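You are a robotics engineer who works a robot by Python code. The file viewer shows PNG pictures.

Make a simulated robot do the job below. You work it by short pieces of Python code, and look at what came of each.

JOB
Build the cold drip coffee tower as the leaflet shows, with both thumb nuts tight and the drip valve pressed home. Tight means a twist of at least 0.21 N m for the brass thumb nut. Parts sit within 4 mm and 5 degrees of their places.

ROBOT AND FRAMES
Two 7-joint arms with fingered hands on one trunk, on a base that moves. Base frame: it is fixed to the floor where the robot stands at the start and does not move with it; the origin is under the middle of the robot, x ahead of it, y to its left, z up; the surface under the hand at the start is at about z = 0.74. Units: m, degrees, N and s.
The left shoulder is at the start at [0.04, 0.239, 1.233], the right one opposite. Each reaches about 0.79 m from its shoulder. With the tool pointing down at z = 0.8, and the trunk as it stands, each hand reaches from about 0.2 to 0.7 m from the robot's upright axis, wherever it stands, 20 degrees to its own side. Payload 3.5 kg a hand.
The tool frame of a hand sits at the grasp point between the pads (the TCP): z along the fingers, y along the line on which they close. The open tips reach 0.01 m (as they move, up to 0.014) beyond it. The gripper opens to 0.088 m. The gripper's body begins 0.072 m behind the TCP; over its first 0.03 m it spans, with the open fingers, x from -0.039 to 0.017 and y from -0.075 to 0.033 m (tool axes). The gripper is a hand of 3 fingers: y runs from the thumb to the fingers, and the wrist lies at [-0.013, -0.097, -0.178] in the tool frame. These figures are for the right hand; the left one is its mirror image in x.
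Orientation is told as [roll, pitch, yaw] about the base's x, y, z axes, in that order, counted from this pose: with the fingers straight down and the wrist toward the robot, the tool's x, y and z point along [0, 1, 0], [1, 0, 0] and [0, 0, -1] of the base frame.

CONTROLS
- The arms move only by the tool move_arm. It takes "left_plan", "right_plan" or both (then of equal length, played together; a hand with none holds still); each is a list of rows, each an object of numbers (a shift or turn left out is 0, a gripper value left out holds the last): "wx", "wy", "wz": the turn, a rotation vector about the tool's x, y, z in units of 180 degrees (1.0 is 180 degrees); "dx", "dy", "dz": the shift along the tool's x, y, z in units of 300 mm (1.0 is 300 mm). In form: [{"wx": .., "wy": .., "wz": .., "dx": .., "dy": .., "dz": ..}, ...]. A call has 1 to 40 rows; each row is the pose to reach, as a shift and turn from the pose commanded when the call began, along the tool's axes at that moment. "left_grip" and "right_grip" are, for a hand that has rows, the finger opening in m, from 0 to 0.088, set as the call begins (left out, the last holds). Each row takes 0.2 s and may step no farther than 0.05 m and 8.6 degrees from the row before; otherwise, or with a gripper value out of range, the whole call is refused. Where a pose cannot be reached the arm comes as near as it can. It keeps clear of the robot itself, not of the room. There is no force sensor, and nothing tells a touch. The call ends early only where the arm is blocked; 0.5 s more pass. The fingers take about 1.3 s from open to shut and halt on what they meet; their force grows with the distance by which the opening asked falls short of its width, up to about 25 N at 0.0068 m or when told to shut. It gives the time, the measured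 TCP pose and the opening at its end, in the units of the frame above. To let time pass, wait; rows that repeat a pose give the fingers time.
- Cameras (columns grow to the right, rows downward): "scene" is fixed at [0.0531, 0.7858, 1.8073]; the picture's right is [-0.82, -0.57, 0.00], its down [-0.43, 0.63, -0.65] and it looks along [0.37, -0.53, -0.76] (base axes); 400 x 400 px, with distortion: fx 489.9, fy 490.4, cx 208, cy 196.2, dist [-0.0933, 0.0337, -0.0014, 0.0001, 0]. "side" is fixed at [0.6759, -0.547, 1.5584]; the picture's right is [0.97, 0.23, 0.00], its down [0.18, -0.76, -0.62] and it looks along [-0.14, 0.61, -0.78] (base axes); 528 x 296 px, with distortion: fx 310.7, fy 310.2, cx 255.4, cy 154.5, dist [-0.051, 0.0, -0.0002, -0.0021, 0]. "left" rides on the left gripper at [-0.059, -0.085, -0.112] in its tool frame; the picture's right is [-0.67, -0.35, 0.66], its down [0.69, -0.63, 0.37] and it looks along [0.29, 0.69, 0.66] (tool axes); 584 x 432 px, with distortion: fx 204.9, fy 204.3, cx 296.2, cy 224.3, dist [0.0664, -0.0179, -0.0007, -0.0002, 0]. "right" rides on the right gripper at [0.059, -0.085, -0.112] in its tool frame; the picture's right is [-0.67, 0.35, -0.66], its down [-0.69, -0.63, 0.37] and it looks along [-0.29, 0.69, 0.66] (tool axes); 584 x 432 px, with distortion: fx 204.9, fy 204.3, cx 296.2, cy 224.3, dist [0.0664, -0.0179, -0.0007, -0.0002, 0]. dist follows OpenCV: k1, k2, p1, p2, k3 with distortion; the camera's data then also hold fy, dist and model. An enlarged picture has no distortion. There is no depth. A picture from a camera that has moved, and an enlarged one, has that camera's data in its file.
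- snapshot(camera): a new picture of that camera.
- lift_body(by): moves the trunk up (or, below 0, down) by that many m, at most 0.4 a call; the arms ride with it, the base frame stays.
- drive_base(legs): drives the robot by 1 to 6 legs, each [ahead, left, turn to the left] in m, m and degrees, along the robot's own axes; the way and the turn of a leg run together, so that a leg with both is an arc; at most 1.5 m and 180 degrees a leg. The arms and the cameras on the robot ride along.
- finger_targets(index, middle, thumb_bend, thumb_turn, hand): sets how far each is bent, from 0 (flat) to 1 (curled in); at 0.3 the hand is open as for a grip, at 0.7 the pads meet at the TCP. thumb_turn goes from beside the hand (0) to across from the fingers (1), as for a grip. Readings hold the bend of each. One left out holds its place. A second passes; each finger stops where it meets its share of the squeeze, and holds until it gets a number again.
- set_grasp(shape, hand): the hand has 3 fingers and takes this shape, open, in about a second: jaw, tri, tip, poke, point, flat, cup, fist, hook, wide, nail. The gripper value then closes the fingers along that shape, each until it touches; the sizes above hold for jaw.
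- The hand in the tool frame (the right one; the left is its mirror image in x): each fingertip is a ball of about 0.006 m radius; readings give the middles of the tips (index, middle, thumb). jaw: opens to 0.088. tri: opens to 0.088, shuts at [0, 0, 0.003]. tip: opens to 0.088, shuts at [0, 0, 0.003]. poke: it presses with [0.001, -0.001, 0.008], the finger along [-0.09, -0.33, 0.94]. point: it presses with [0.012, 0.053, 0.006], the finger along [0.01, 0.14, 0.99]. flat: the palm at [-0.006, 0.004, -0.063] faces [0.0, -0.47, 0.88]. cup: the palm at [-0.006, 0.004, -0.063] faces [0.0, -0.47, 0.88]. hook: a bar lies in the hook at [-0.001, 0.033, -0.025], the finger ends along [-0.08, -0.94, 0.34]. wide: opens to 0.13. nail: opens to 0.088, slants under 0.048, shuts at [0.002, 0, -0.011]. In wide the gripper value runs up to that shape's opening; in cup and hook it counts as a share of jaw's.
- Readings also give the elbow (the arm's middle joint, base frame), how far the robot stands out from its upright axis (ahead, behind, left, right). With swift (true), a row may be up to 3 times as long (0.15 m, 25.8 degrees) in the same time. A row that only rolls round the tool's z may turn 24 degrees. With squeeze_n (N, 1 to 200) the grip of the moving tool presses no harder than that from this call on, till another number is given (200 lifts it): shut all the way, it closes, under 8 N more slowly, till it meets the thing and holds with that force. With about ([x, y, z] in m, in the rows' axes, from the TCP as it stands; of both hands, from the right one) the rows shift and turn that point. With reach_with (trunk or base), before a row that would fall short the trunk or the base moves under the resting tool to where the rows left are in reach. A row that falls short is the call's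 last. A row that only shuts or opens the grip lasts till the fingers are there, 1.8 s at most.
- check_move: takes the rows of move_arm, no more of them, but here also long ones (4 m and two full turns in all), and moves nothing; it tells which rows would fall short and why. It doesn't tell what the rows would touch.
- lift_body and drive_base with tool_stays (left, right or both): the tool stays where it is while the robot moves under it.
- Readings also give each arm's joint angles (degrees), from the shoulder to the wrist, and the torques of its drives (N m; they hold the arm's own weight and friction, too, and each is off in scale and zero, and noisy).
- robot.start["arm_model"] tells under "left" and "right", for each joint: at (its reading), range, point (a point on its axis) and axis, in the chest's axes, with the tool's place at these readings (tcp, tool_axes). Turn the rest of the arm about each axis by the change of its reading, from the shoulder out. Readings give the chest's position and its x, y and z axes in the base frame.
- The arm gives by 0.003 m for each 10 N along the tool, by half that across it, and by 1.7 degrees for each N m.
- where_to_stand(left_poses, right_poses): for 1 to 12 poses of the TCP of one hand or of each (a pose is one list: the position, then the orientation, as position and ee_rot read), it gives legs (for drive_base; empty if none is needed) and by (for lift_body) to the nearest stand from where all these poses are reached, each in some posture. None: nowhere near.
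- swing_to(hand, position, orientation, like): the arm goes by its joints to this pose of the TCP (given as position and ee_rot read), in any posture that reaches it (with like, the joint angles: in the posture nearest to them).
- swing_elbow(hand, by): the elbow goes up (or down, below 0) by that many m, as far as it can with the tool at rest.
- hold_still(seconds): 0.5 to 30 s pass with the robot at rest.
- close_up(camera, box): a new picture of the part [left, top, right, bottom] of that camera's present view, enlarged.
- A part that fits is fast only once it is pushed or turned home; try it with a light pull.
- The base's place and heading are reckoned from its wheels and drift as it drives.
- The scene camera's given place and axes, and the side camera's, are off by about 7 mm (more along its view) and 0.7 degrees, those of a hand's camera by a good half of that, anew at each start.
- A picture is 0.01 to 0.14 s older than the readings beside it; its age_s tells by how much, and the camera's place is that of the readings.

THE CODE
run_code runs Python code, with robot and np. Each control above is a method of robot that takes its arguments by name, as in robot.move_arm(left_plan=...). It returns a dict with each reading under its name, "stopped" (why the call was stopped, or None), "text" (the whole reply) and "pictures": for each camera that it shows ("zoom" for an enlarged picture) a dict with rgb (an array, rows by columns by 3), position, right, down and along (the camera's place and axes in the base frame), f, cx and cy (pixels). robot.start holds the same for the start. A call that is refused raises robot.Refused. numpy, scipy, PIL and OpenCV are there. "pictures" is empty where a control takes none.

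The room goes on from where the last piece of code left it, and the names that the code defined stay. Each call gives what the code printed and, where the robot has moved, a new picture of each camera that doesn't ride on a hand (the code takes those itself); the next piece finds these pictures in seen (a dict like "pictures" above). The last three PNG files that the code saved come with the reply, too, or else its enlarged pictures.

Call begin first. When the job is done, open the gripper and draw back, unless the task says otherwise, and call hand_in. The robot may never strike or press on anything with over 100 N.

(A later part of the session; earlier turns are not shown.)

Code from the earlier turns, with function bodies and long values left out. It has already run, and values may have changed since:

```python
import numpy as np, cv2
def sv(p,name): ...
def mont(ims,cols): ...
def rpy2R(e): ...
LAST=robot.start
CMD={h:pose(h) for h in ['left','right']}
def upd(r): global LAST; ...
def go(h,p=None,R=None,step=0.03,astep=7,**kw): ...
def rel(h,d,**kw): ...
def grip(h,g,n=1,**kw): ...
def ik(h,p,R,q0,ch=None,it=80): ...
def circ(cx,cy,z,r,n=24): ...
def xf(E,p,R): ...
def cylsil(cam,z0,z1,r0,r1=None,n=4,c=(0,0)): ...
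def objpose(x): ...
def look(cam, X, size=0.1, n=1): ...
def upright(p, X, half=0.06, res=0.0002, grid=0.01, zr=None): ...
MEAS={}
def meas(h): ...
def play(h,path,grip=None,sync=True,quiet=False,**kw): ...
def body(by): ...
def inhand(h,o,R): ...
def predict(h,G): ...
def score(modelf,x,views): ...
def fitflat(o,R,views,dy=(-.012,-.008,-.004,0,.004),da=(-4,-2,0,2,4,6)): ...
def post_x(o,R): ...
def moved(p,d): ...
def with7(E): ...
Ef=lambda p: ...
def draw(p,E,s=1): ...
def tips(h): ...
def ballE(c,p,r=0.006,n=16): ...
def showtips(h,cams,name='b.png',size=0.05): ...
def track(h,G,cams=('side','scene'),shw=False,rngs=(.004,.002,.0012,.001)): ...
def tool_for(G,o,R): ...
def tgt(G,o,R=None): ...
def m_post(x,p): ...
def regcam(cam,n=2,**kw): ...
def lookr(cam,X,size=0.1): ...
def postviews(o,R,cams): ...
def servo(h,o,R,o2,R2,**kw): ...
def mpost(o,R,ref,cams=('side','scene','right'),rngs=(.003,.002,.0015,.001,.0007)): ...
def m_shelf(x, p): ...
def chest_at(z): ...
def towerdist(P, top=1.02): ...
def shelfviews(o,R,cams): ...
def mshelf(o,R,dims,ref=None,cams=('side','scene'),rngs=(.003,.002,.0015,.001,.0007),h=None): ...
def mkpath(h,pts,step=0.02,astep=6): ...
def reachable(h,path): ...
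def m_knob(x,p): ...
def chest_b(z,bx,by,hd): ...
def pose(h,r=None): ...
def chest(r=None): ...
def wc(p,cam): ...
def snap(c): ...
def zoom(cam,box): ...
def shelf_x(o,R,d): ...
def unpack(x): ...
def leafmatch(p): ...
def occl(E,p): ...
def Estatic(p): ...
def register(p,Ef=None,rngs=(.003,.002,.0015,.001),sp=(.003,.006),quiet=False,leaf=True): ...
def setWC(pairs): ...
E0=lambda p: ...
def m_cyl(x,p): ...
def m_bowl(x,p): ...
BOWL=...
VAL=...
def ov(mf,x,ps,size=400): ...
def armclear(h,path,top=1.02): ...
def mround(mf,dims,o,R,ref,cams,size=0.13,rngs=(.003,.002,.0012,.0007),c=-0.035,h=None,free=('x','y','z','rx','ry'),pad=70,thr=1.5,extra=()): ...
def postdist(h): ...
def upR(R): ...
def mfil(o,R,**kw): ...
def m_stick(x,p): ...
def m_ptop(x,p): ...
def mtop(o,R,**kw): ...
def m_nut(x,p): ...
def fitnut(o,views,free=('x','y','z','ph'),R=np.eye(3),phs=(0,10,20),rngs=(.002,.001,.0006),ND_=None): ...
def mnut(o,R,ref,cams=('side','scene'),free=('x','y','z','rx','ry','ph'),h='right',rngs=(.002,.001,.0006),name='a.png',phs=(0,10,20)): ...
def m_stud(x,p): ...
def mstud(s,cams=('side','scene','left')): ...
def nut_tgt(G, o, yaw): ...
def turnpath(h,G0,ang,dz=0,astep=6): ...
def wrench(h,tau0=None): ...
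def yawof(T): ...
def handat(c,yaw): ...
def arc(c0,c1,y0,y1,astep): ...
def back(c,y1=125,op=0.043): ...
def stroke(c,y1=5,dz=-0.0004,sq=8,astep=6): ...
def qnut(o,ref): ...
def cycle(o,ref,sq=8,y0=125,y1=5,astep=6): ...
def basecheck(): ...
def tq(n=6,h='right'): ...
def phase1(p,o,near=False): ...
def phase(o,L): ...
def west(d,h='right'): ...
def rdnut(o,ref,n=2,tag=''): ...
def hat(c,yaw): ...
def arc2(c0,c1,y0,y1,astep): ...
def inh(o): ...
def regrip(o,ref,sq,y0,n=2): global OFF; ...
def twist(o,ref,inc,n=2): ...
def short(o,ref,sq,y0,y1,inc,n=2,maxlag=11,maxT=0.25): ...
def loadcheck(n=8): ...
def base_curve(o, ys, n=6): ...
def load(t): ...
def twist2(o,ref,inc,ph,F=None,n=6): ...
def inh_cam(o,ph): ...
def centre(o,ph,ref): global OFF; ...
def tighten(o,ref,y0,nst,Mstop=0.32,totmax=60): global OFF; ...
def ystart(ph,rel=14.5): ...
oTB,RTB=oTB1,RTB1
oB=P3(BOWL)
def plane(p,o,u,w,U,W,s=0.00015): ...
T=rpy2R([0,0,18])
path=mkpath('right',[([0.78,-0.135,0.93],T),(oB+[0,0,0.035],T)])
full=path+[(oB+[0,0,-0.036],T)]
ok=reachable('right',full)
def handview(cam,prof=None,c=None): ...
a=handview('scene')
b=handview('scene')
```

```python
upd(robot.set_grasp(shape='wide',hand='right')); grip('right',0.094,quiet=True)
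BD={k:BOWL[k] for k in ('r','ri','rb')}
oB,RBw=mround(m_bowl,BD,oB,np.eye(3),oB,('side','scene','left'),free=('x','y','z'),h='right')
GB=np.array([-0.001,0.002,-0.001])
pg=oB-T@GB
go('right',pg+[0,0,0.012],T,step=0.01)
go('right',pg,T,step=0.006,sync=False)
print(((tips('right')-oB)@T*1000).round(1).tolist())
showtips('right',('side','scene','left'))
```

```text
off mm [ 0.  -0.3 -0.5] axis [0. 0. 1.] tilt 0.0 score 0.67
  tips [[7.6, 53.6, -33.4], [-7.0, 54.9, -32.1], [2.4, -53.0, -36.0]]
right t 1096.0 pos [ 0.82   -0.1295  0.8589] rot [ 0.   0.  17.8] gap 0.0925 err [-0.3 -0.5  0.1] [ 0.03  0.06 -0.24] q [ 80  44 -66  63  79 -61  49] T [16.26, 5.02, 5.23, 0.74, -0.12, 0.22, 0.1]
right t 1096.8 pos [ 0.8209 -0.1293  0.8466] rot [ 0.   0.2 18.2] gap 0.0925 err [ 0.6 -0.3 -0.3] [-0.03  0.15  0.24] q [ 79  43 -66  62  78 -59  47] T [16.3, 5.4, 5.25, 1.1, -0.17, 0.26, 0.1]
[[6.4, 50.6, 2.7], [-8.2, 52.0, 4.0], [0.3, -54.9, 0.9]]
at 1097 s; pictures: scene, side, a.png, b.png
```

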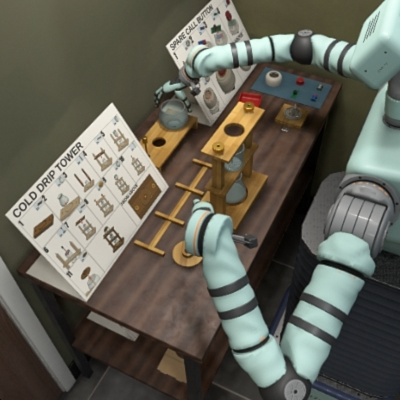

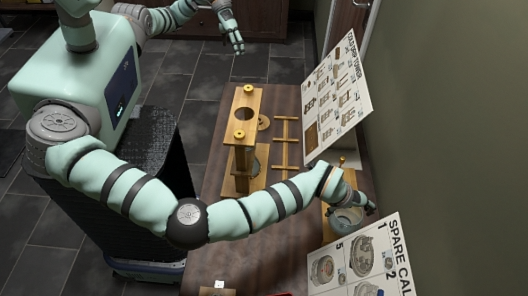

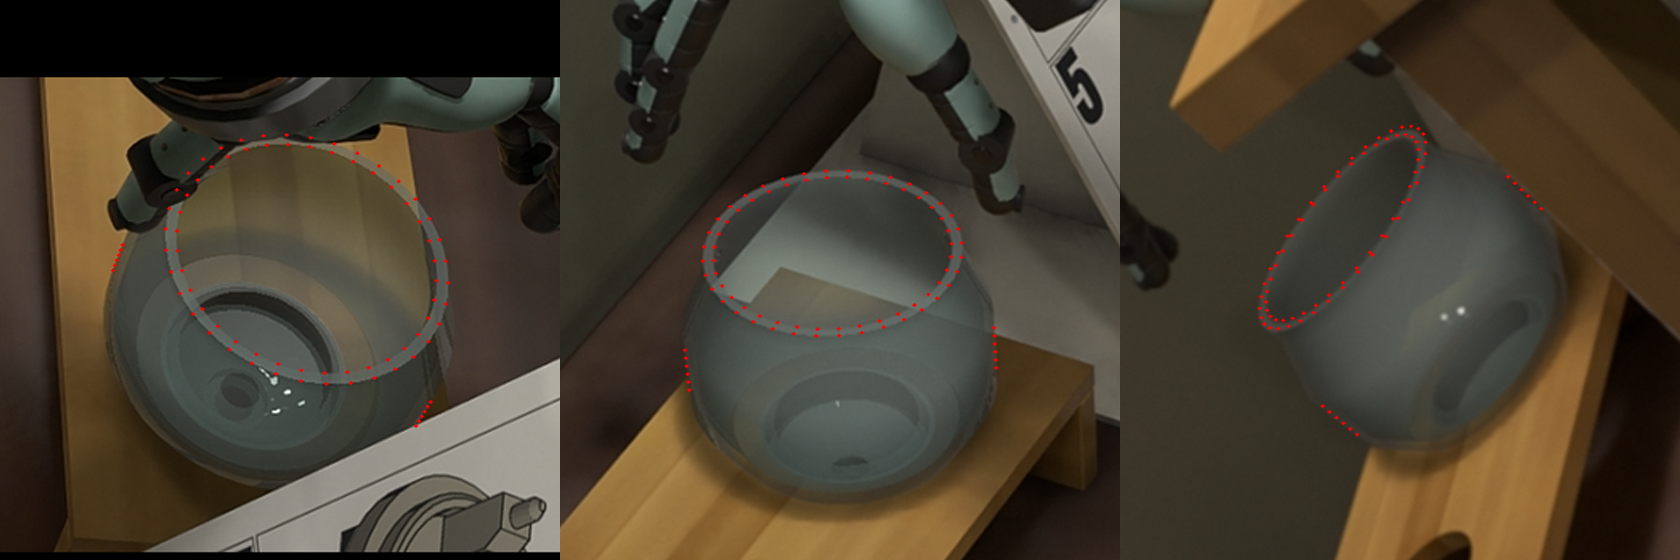

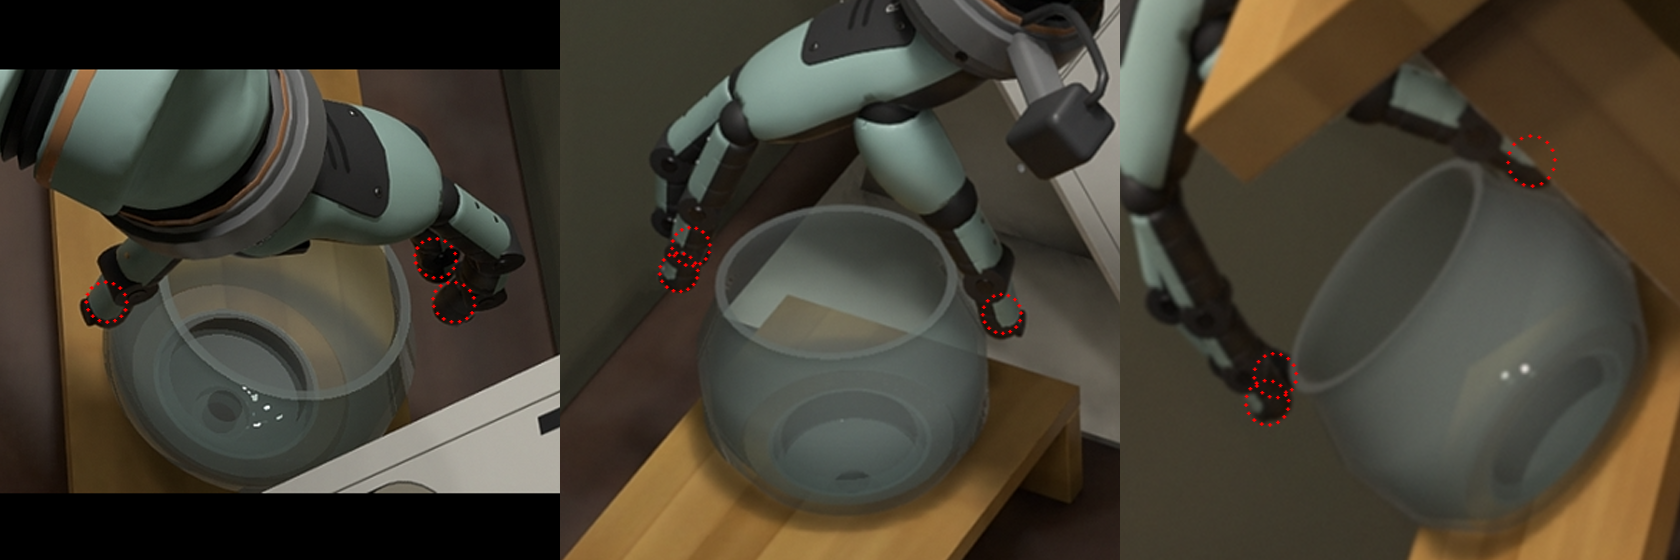

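```python
oB0=oB.copy()
grip('right',0.0,squeeze_n=10)
oB,RBw=mround(m_bowl,BD,oB,np.eye(3),oB0,('side','scene','left'),h='right')
rel('right',[0,0,0.006],step=0.003,sync=False)
upd(robot.hold_still(seconds=2)); meas('right')
oB,RBw=mround(m_bowl,BD,oB+[0,0,0.005],RBw,oB0,('side','scene','left'),h='right'); print(LAST['right_finger_gap'])
```

```text
right t 1098.7 pos [ 0.8209 -0.1288  0.8473] rot [ 0.1  0.1 18.3] gap 0.0709 err [0.6 0.2 0.5] [0.04 0.11 0.26] q [ 79  43 -66  62  79 -59  47] T [15.07, 4.79, 4.52, 0.96, -0.04, 0.08, 0.07]
off mm [-1.  0.  0.] axis [0.    0.002 1.   ] tilt 0.12 score 0.49
  tips [[5.3, 40.3, 4.3], [-9.2, 40.3, 4.0], [0.9, -41.3, 2.8]]
right t 1099.5 pos [ 0.8208 -0.1293  0.8512] rot [-0.   0.1 18.3] gap 0.0708 err [ 0.5 -0.3 -1.6] [-0.06  0.08  0.31] q [ 80  44 -66  62  79 -60  47] T [16.92, 5.97, 5.57, 1.02, -0.2, 0.37, 0.16]
off mm [-1.2 -0.1  3.9] axis [0.001 0.003 1.   ] tilt 0.16 score 0.5
  tips [[4.5, 39.5, 5.0], [-9.0, 40.9, 3.2], [1.1, -41.1, 4.2]]
0.0712
at 1102 s; pictures: scene, side, a.png
```

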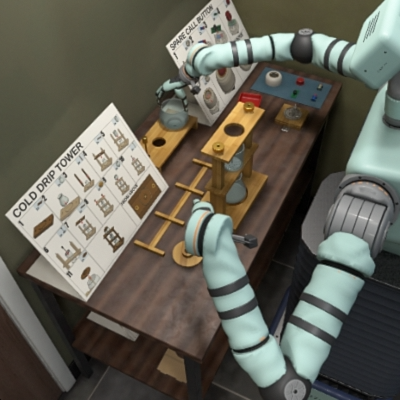

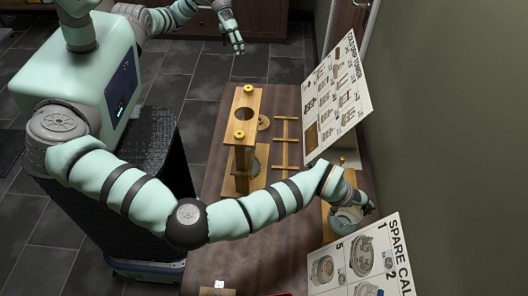

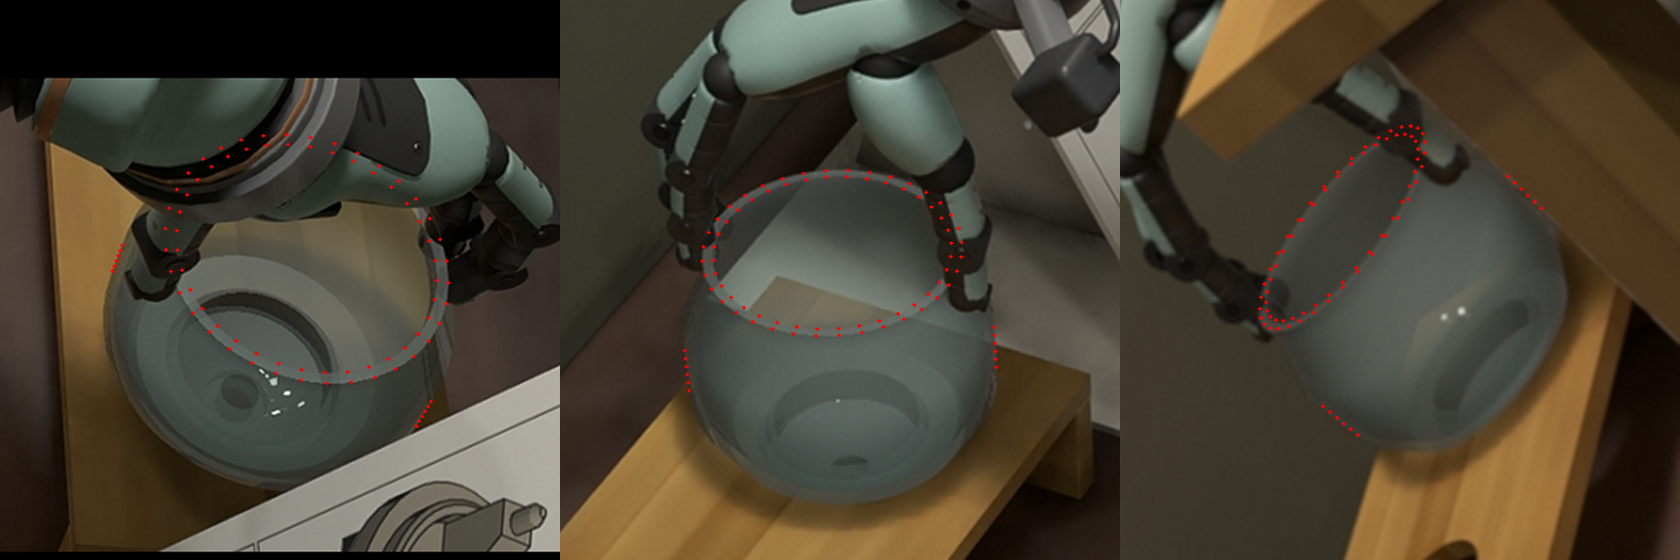

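```python
z1=oB[2]
upd(robot.hold_still(seconds=6)); meas('right')
oB,RBw=mround(m_bowl,BD,oB,RBw,oB0,('side','scene','left'),h='right'); print('creep mm',(oB[2]-z1)*1000)
if abs(oB[2]-z1)<0.0005:
    G=inhand('right',oB,RBw)
    rel('right',[0,0,0.03],step=0.005,sync=False,quiet=True)
    rel('right',[-0.005,0.005,0.03],step=0.01,sync=False)
    oB,RBw=predict('right',G)
    oB,RBw=mround(m_bowl,BD,oB,RBw,oB0,('side','scene','left'),h='right',size=0.16,pad=110)
    p=lookr('left',oB+[0,0,-0.05],0.13); sv(np.clip(upright(p,oB,half=0.06,res=0.00016,zr=(oB[2]-0.11,oB[2]+0.02)).astype(float)*1.7,0,255).astype(np.uint8),'b.png'); print(oB)
```

```text
off mm [-1.2 -0.1  3.9] axis [0.001 0.001 1.   ] tilt 0.1 score 0.48
  tips [[5.4, 40.4, 4.3], [-9.0, 41.0, 3.1], [0.2, -41.8, 4.1]]
creep mm -0.05287217663896282
right t 1110.3 pos [ 0.815  -0.1246  0.9124] rot [ 0.1  0.1 18.2] gap 0.0718 err [-0.3 -0.6 -0.4] [0.06 0.13 0.24] q [ 84  47 -64  67  84 -68  51] T [18.04, 4.93, 6.14, 0.58, -0.18, 0.22, 0.13]
off mm [-6.7  5.4 64.1] axis [0.005 0.008 1.   ] tilt 0.53 score 0.52
  tips [[5.1, 39.3, 3.5], [-9.5, 40.3, 1.8], [-0.3, -42.5, 2.8]]
[ 0.8158 -0.1239  0.912 ]
at 1110 s; pictures: scene, side, a.png, b.png
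```

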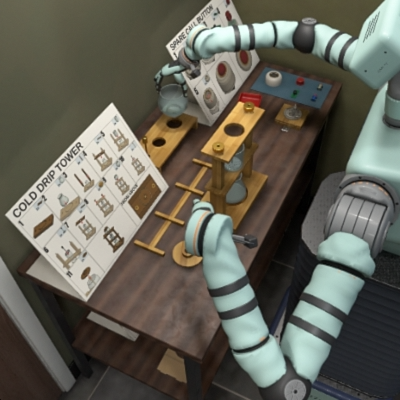

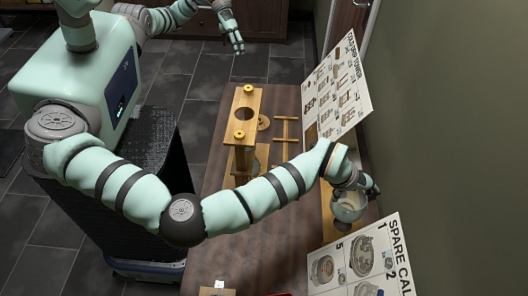

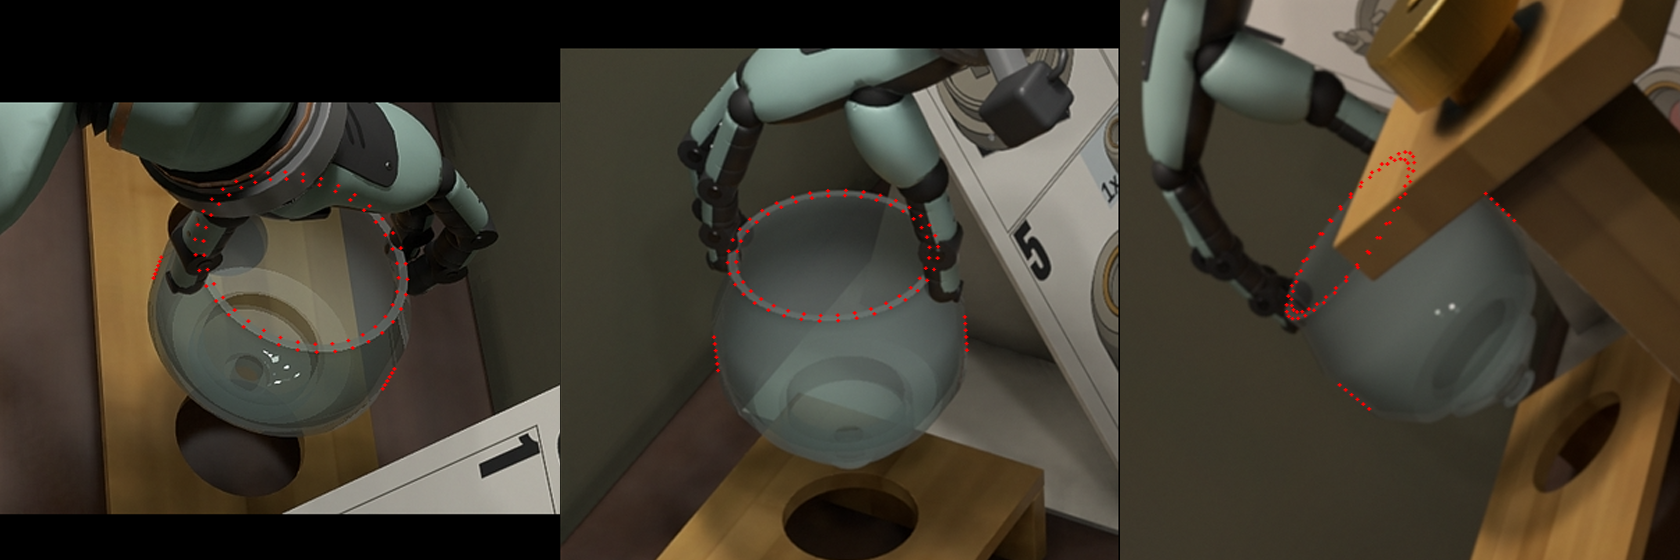

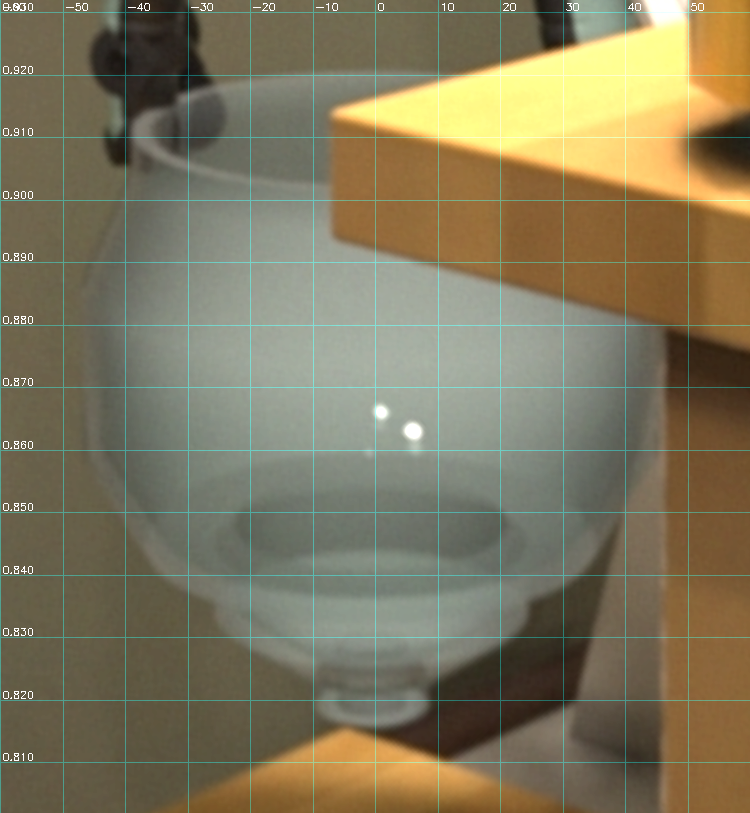

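```python
G=inhand('right',oB,RBw)
T2=rpy2R([0,0,25])
pts=[([0.76,-0.11,0.98],T),([0.68,-0.07,1.135],T2),([oTB[0],oTB[1],1.135],T2)]
path=mkpath('right',pts,step=0.012)
ok=reachable('right',path+[(np.array([oTB[0],oTB[1],1.068]),T2)]); armclear('right',path+[(np.array([oTB[0],oTB[1],1.068]),T2)],1.03)
if ok:
    play('right',mkpath('right',pts[:1],step=0.012),sync=False)
    oB,RBw=predict('right',G)
    oB,RBw=mround(m_bowl,BD,oB,RBw,oB0,('side','scene','left'),h='right',size=0.16,pad=110)
```

```text
model: least arm-axis distance to tower 0.170, worst ik 0.0002, elbow y -0.38..-0.33 [115.  51. -72. 124. 107. -99. 115.]
right t 1112.2 pos [ 0.7595 -0.1096  0.9796] rot [ 0.  -0.  18.3] gap 0.0713 err [-0.5  0.4 -0.4] [ 0.02 -0.03  0.28] q [ 90  56 -65  86  89 -79  66] T [16.37, 4.34, 6.45, -0.32, -0.27, 0.2, 0.12]
off mm [-62.9  19.1 131.7] axis [0.004 0.003 1.   ] tilt 0.31 score 0.57
  tips [[6.2, 40.4, 4.0], [-8.4, 41.4, 2.3], [0.8, -41.4, 3.3]]
at 1112 s; pictures: scene, side, a.png
```

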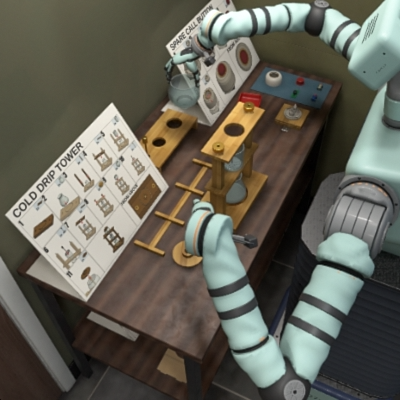

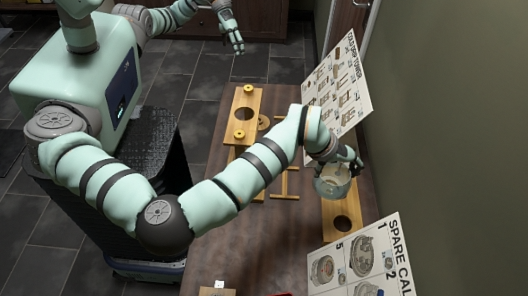

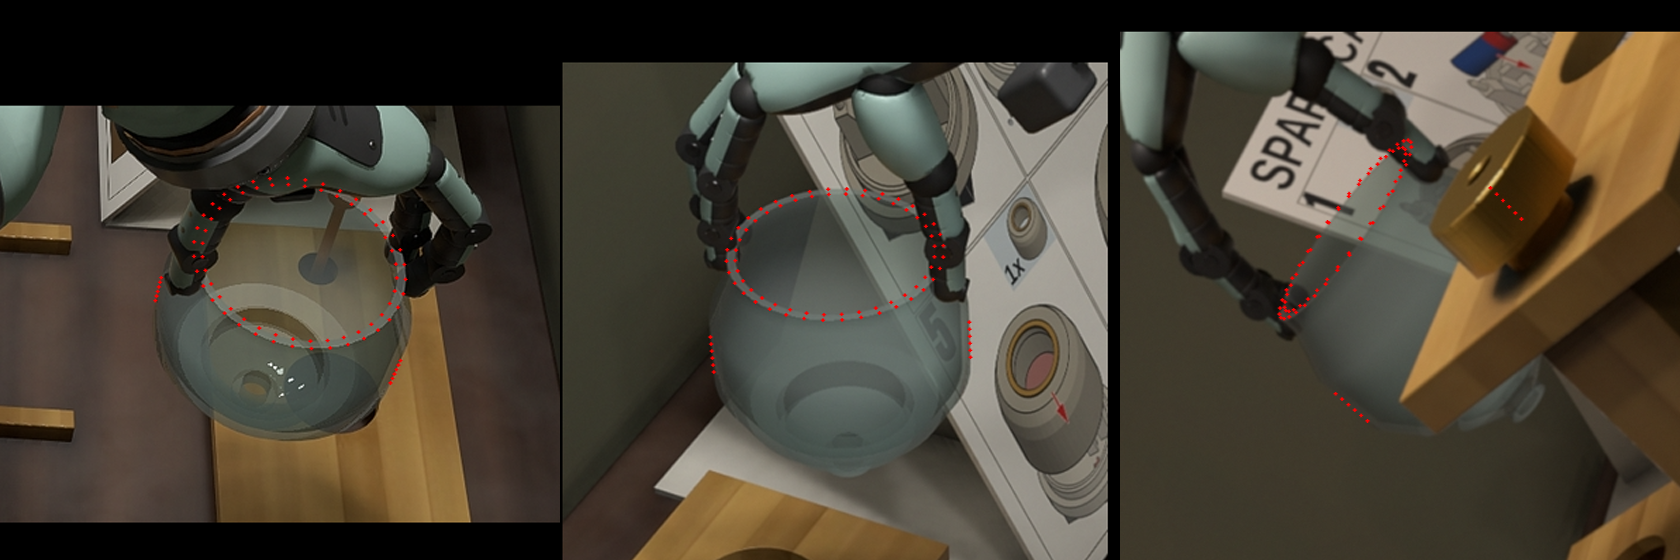

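```python
G=inhand('right',oB,RBw)
play('right',mkpath('right',pts[1:],step=0.012),sync=False)
try: q=regcam('left',2)
except Exception as e: print(e)
oB,RBw=predict('right',G)
HB=oTB+[0,0,0.066]
oB,RBw=mround(m_bowl,BD,oB,RBw,HB,('side','scene','left'),h='right',size=0.16,pad=110)
```

```text
right t 1118.8 pos [0.5145 0.0069 1.134 ] rot [-0.1  0.1 25. ] gap 0.0728 err [-1.2 -0.9 -1. ] [-0.1   0.07  0.04] q [ 124   54  -70  118  120 -102  109] T [11.94, 3.38, 5.58, -2.8, -0.4, -0.07, 0.11]
reg world mm [-1.8  0.7 -0. ] deg [0.1  0.01 0.17] n 358 63 med 0.4 0.09
off mm [-0.2 -0.4 63.8] axis [ 0.026 -0.025  0.999] tilt 2.1 score 0.59
  tips [[4.3, 39.0, 4.8], [-9.8, 38.6, 5.4], [0.1, -42.7, 4.2]]
at 1119 s; pictures: scene, side, a.png
```

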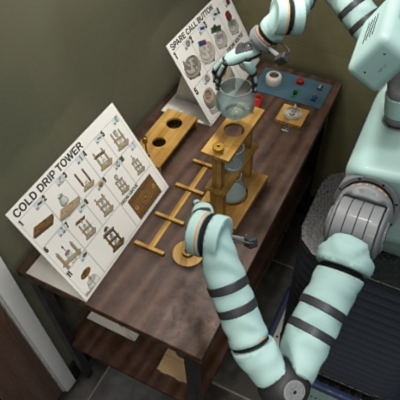

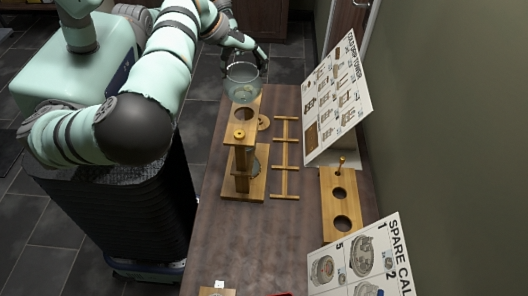

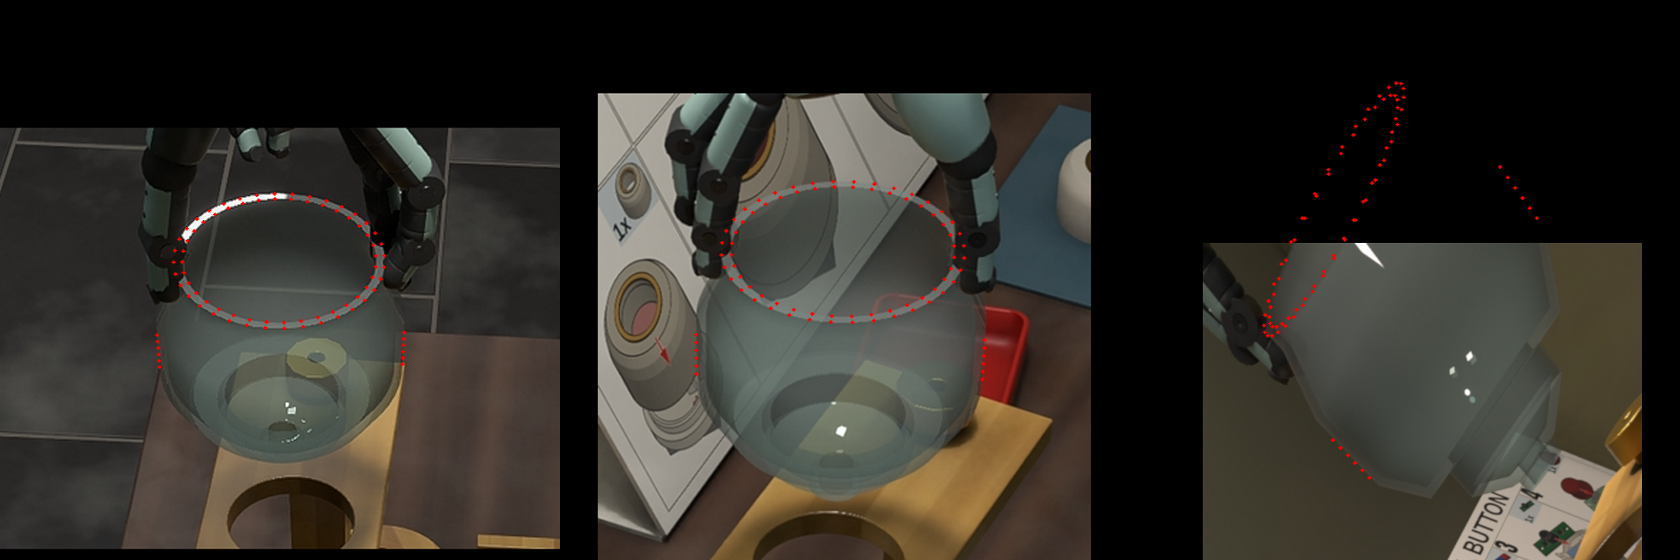

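```python
p=lookr('left',oB+[0,0,-0.075],0.12)
sv(np.clip(upright(p,oB,half=0.06,res=0.00014,zr=(oB[2]-0.14,oB[2]-0.02)).astype(float)*1.8,0,255).astype(np.uint8),'b.png'); print(oB,p['position'])
```

```text
[0.5156 0.0073 1.1349] [0.2892 0.3265 1.0867]
at 1119 s; pictures: b.png
```

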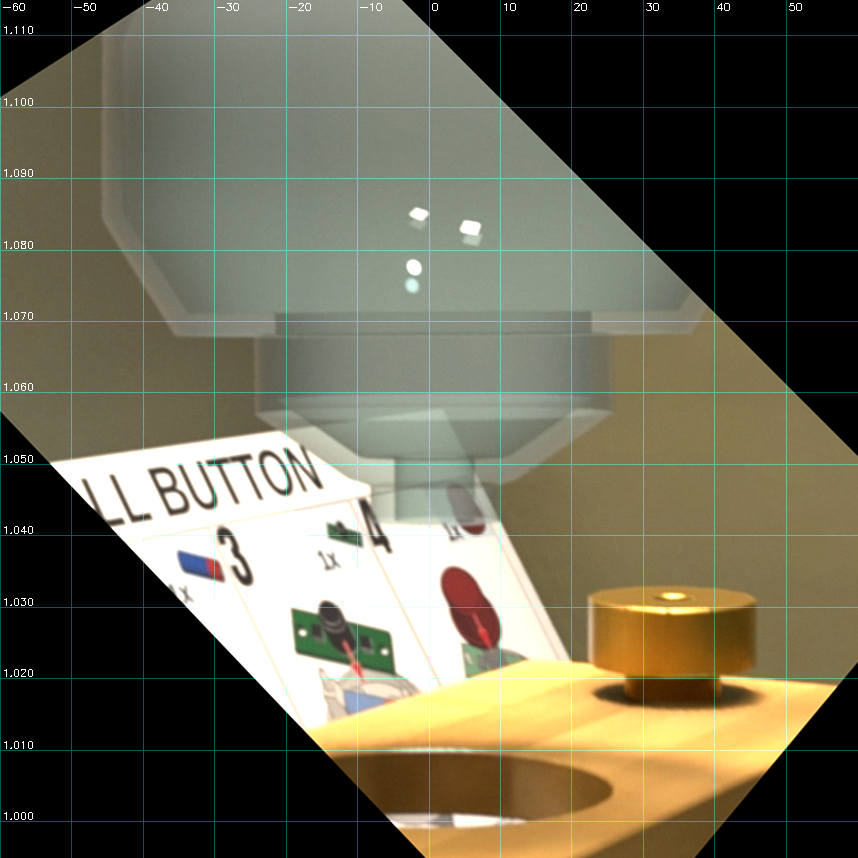

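```python
def m_bowl2(x,p):
    o,R=objpose(x); cam=R.T@(p['position']-o)
    E=[circ(0,0,0,x['r'],36),circ(0,0,0,x['ri'],36),cylsil(cam,-0.050,-0.028,x['rb'],n=6)]
    el=np.degrees(np.arctan2(cam[2]+0.07,np.linalg.norm(cam[:2])))
    if el>30: E+=[circ(0,0,-0.0637,0.022,30),circ(0,0,-0.084,0.0056,12)]
    else: E+=[cylsil(cam,-0.077,-0.068,0.025,n=5),cylsil(cam,-0.066,-0.051,0.0365,0.046,n=5)]
    return xf(np.vstack(E),o,R)
HB=oTB+[0,0,0.0667]
def mbowl(o,R,cams=('side','scene','left'),**kw):
    o,R=mround(m_bowl2,BD,o,R,HB,cams,size=0.14,c=-0.045,pad=40,**kw)
    print('  spigot off',((o-0.078*R[:,2]-oTB)*1000).round(1)); return o,R
oB,RBw=mbowl(oB,RBw,h='right')
Ru=upR(RBw)
servo('right',oB,RBw,HB+[0,0,0.030],Ru,step=0.006)
oB,RBw=mbowl(HB+[0,0,0.030],Ru,h='right')
```

```text
off mm [-0.2 -0.4 63.2] axis [ 0.026 -0.024  0.999] tilt 2.07 score 0.56
  tips [[4.3, 39.0, 4.9], [-9.8, 38.6, 5.5], [0.1, -42.7, 4.3]]
  spigot off [-2.3  1.5 51.9]
right t 1120.4 pos [0.5146 0.007  1.1021] rot [-2.  -0.5 25.1] gap 0.0725 err [-1.4 -1.2  0.3] [-0.21  0.16  0.11] q [ 122   53  -72  121  114 -101  112] T [11.94, 3.46, 5.4, -2.64, -0.48, -0.17, 0.06]
off mm [ 0.1 -0.4 30.2] axis [ 0.006 -0.001  1.   ] tilt 0.37 score 0.57
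  tips [[4.5, 38.9, 3.8], [-9.6, 38.5, 4.4], [-1.3, -42.3, 3.0]]
  spigot off [-0.4 -0.3 18.9]
at 1120 s; pictures: scene, side, a.png
```

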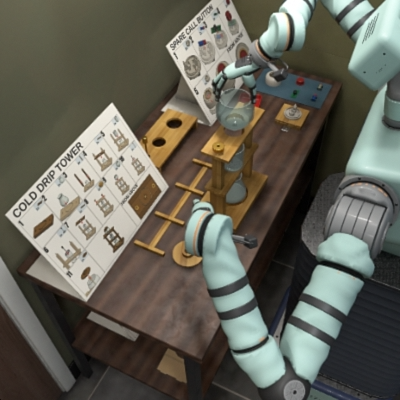

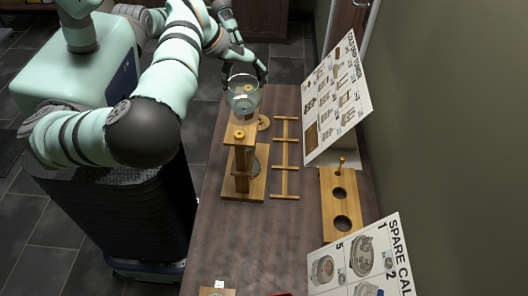

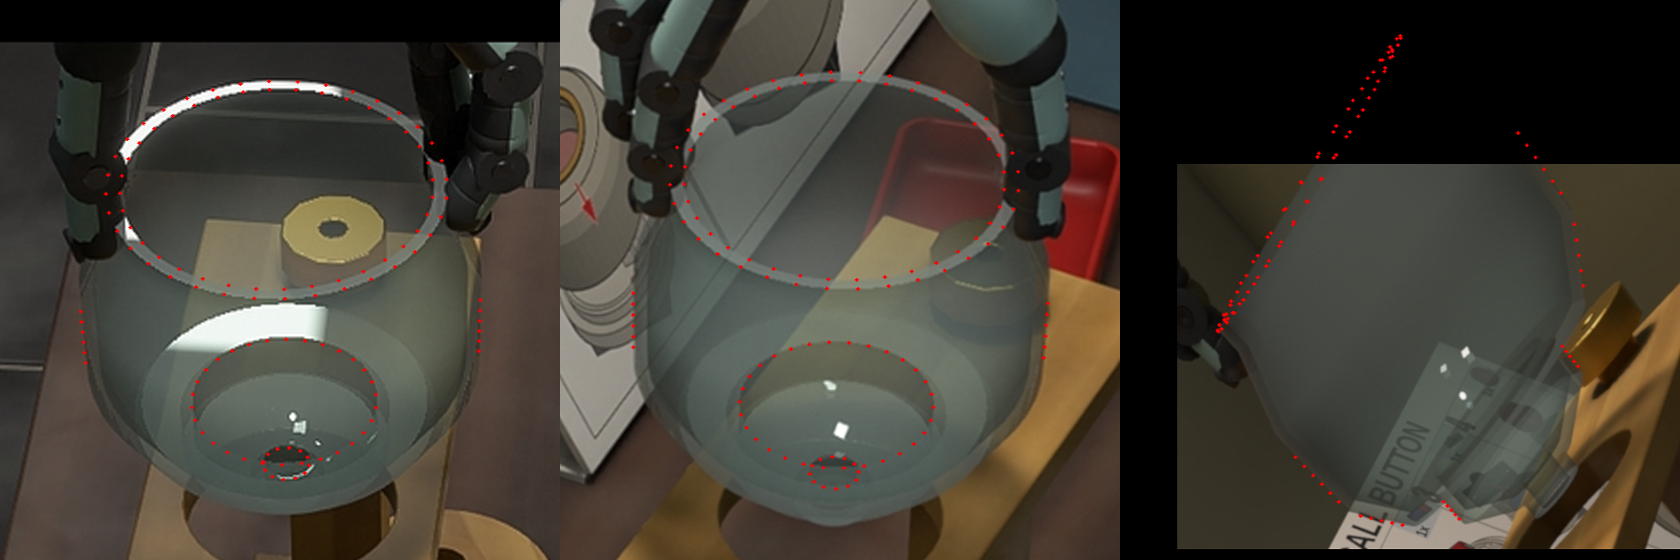

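```python
for dz in (0.014,0.007,0.002):
    Ru=upR(RBw); tg=HB+[0,0,dz]
    tg[:2]=oB[:2]+0.7*(HB-oB)[:2]
    servo('right',oB,RBw,tg,Ru,step=0.004)
    oB,RBw=mbowl(tg,Ru,h='right')
    if oB[2]-tg[2]>0.003: break
```

```text
right t 1121.7 pos [0.5153 0.0068 1.0854] rot [-2.  -0.9 25.1] gap 0.0725 err [-0.7 -1.6 -0.2] [0.07 0.24 0.05] q [ 121   52  -73  123  111 -100  114] T [12.08, 3.03, 5.61, -2.9, -0.55, -0.12, 0.07]
off mm [ 0.2  0.2 13.4] axis [ 0.002 -0.007  1.   ] tilt 0.41 score 0.64
  tips [[3.5, 39.1, 3.7], [-10.6, 38.7, 4.3], [-2.3, -42.1, 2.9]]
  spigot off [0.  0.8 2.1]
right t 1122.5 pos [0.5145 0.0063 1.0785] rot [-2.5 -1.  25.1] gap 0.0715 err [-1.3 -2.  -0.7] [ 0.03 -0.    0.1 ] q [ 120   52  -74  124  110 -100  115] T [11.35, 3.25, 5.68, -2.67, -0.45, -0.15, 0.15]
off mm [-0.7 -0.4  7. ] axis [ 0.    -0.018  1.   ] tilt 1.05 score 0.67
  tips [[4.5, 40.1, 2.4], [-10.5, 38.8, 4.8], [-0.4, -42.2, 3.5]]
  spigot off [-0.7  1.  -4.3]
right t 1123.3 pos [0.5165 0.0075 1.0742] rot [-3.5 -0.4 25.1] gap 0.0714 err [ 0.2 -1.1 -0.1] [-0.05  0.13  0.1 ] q [ 120   51  -74  123  110 -100  114] T [12.43, 2.59, 5.26, -2.14, -0.47, -0.2, 0.09]
off mm [ 0.6 -0.   2.1] axis [ 0.007 -0.015  1.   ] tilt 0.94 score 0.6
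  tips [[4.9, 41.1, 1.8], [-10.1, 39.8, 4.2], [0.0, -41.2, 2.9]]
  spigot off [ 0.   1.1 -9.2]
at 1123 s; pictures: scene, side, a.png
```

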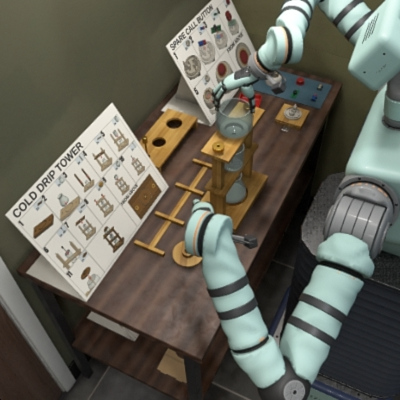

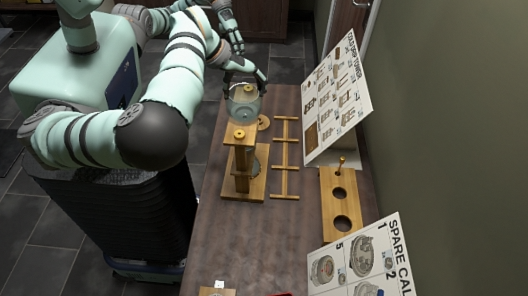

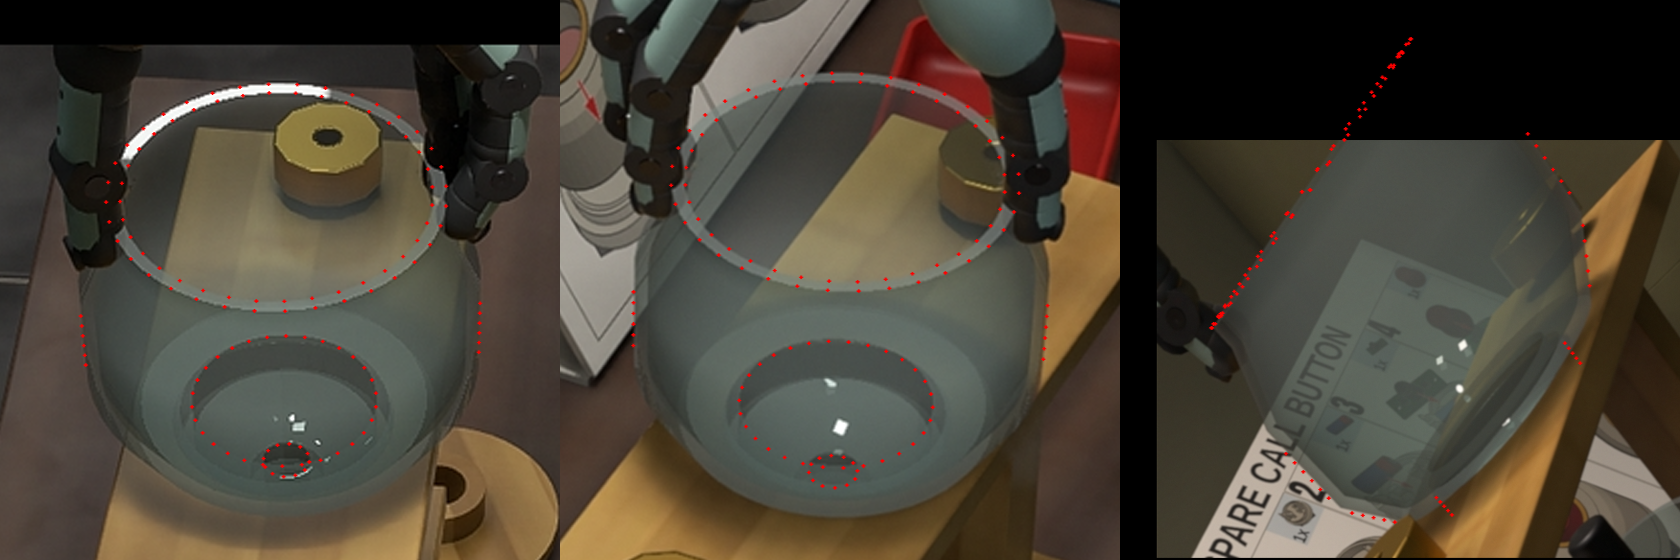

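```python
go('right',CMD['right'][0]+[-0.0003,0,-0.0025],sync=False)
oB,RBw=mbowl(HB,np.eye(3),h='right')
grip('right',0.096)
rel('right',[0,0,0.04],step=0.01)
oB,RBw=mbowl(oB,np.eye(3))
```

```text
right t 1123.9 pos [0.5146 0.0076 1.0723] rot [-3.5 -0.4 25.1] gap 0.0714 err [-1.4 -1.   0.6] [-0.04  0.12  0.06] q [ 120   51  -75  124  110 -100  115] T [12.29, 3.39, 5.23, -2.07, -0.31, -0.16, 0.11]
off mm [-0.1  0.9 -0.3] axis [ 0.001 -0.001  1.   ] tilt 0.11 score 0.55
  tips [[4.6, 39.7, 1.3], [-10.4, 38.4, 3.7], [-0.3, -42.6, 2.4]]
  spigot off [ -0.2   1.1 -11.6]
right t 1125.4 pos [0.5143 0.0076 1.0728] rot [-3.5 -0.4 25.1] gap 0.0936 err [-1.7 -1.   1.1] [-0.03  0.12  0.09] q [ 120   51  -75  123  110 -100  115] T [11.56, 3.08, 4.97, -2.68, -0.4, -0.15, 0.1]
right t 1126.7 pos [0.5144 0.0065 1.112 ] rot [-3.4 -0.5 25.1] gap 0.094 err [-1.6 -2.   0.3] [0.03 0.09 0.1 ] q [ 125   52  -73  120  116 -102  111] T [11.68, 3.25, 5.18, -2.52, -0.33, -0.17, 0.08]
off mm [-0.7  0.7 -0.3] axis [0.001 0.001 1.   ] tilt 0.09 score 0.59
  spigot off [ -0.8   0.6 -11.6]
at 1127 s; pictures: scene, side, a.png
```

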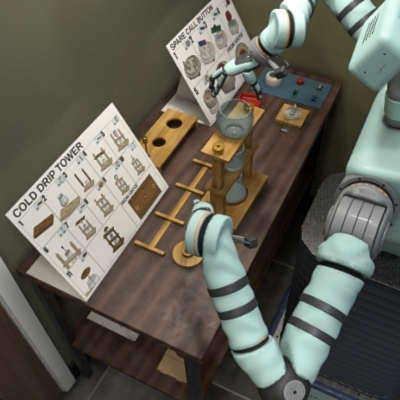

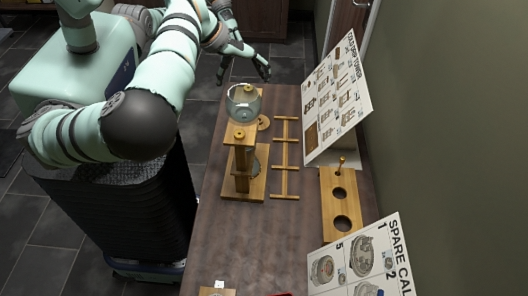

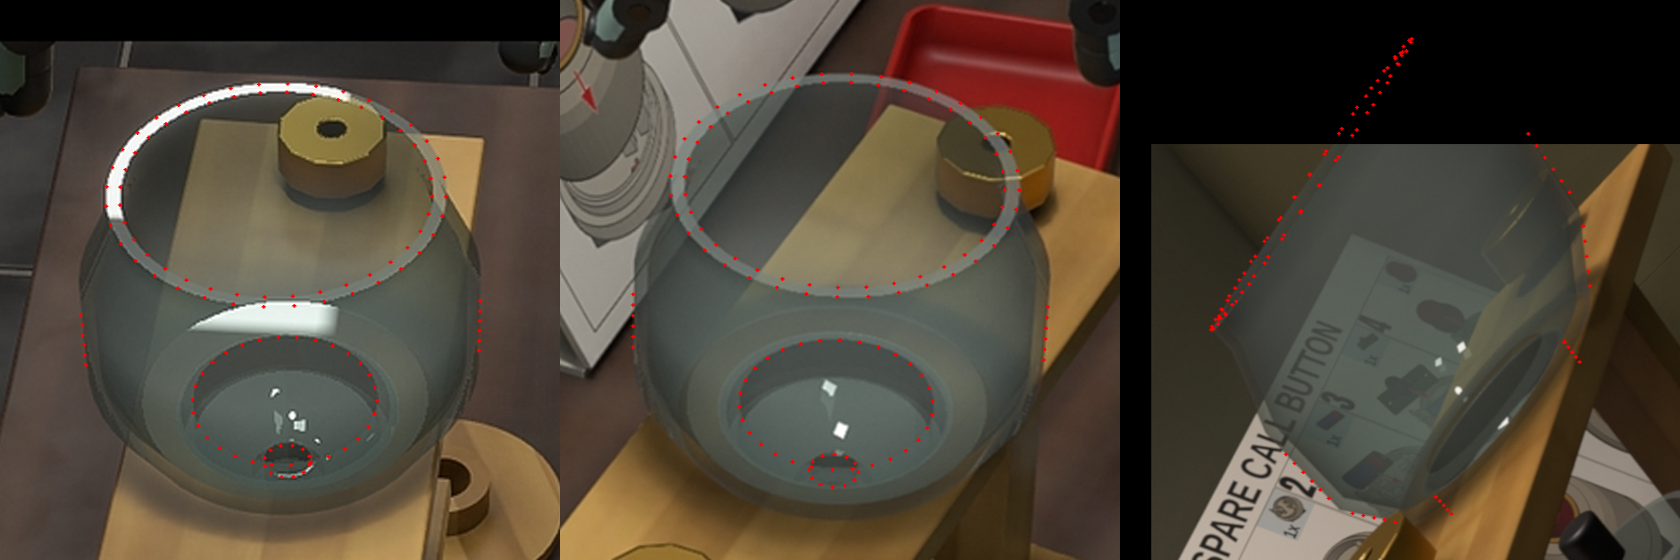

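```python
oBowl=oB.copy()
go('right',[0.58,-0.02,1.13],[0,0,30],step=0.02)
upd(robot.set_grasp(shape='tri',hand='right')); grip('right',0.035,quiet=True)
go('right',[0.72,-0.04,1.05],[0,0,40],step=0.025)
def armdist(h,path):
    q=np.array(LAST[h+'_joint angles']); out=[]
    for p,R in path:
        q,e,P=ik(h,p,R,q); S=np.vstack([np.linspace(P[1],P[3],15),np.linspace(P[3],P[5],15),P[6:7]])
        db=np.linalg.norm(np.c_[np.maximum(np.linalg.norm((S-oBowl)[:,:2],axis=1)-0.046,0),np.maximum(S[:,2]-1.10,0)],axis=1).min()
        out.append((towerdist(P,1.022),db,e))
    out=np.array(out); return out[:,0].min().round(3),out[:,1].min().round(3),out[:,2].max().round(4),P[3].round(2),q.round()
oV,RV=objpose(VAL); print(oV,RV[:,2])
for yaw in (25,35,45,55):
    T=rpy2R([0,0,yaw]); pth=mkpath('right',[(oV+[0,0,0.08],T),(oV+[0,0,-0.005],T)])
    print(yaw,armdist('right',pth),reachable('right',pth))
print(LAST['right_elbow'])
VD={k:VAL[k] for k in ('rk','hk','rr','Lr')}
L=[look(c,oV+[0,0,-0.05],0.14) for c in ('side','scene','right')]+[lookr('left',oV+[0,0,-0.05],0.14)]
sv(mont([draw(p,m_knob(VAL,p)) for p in L],2),'a.png')
```

```text
right t 1128.1 pos [ 0.5797 -0.02    1.1302] rot [-0.3  0.1 30. ] gap 0.0939 err [-0.3  0.   0.2] [-0.3  -0.09  0.04] q [113  58 -65 111 114 -98  90] T [13.08, 3.34, 5.28, -1.84, -0.35, -0.01, 0.12]
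right t 1132.8 pos [ 0.721  -0.0392  1.0498] rot [ 0.1 -0.  40.2] gap 0.0349 err [ 1.   0.8 -0.2] [0.05 0.03 0.21] q [ 95  50 -59  84 103 -83  48] T [15.47, 4.15, 5.76, -0.32, -0.15, 0.31, 0.01]
[0.7984 0.0376 0.8598] [0.0037 0.0005 1.    ]
25 (np.float64(0.055), np.float64(0.108), np.float64(0.0), array([ 0.51, -0.21,  1.07]), array([ 88.,  20., -69.,  43.,  78., -59.,  47.])) True
35 (np.float64(0.061), np.float64(0.117), np.float64(0.0001), array([ 0.51, -0.21,  1.06]), array([ 87.,  20., -65.,  41.,  83., -57.,  29.])) True
45 (np.float64(0.063), np.float64(0.122), np.float64(0.0001), array([ 0.5 , -0.2 ,  1.06]), array([ 87.,  18., -60.,  35.,  91., -58.,   9.])) True
55 (np.float64(0.058), np.float64(0.115), np.float64(0.0001), array([ 0.5 , -0.18,  1.07]), array([ 88.,  14., -54.,  23., 100., -61., -12.])) True
[0.5028, -0.3481, 1.1592]
at 1133 s; pictures: scene, side, a.png
```

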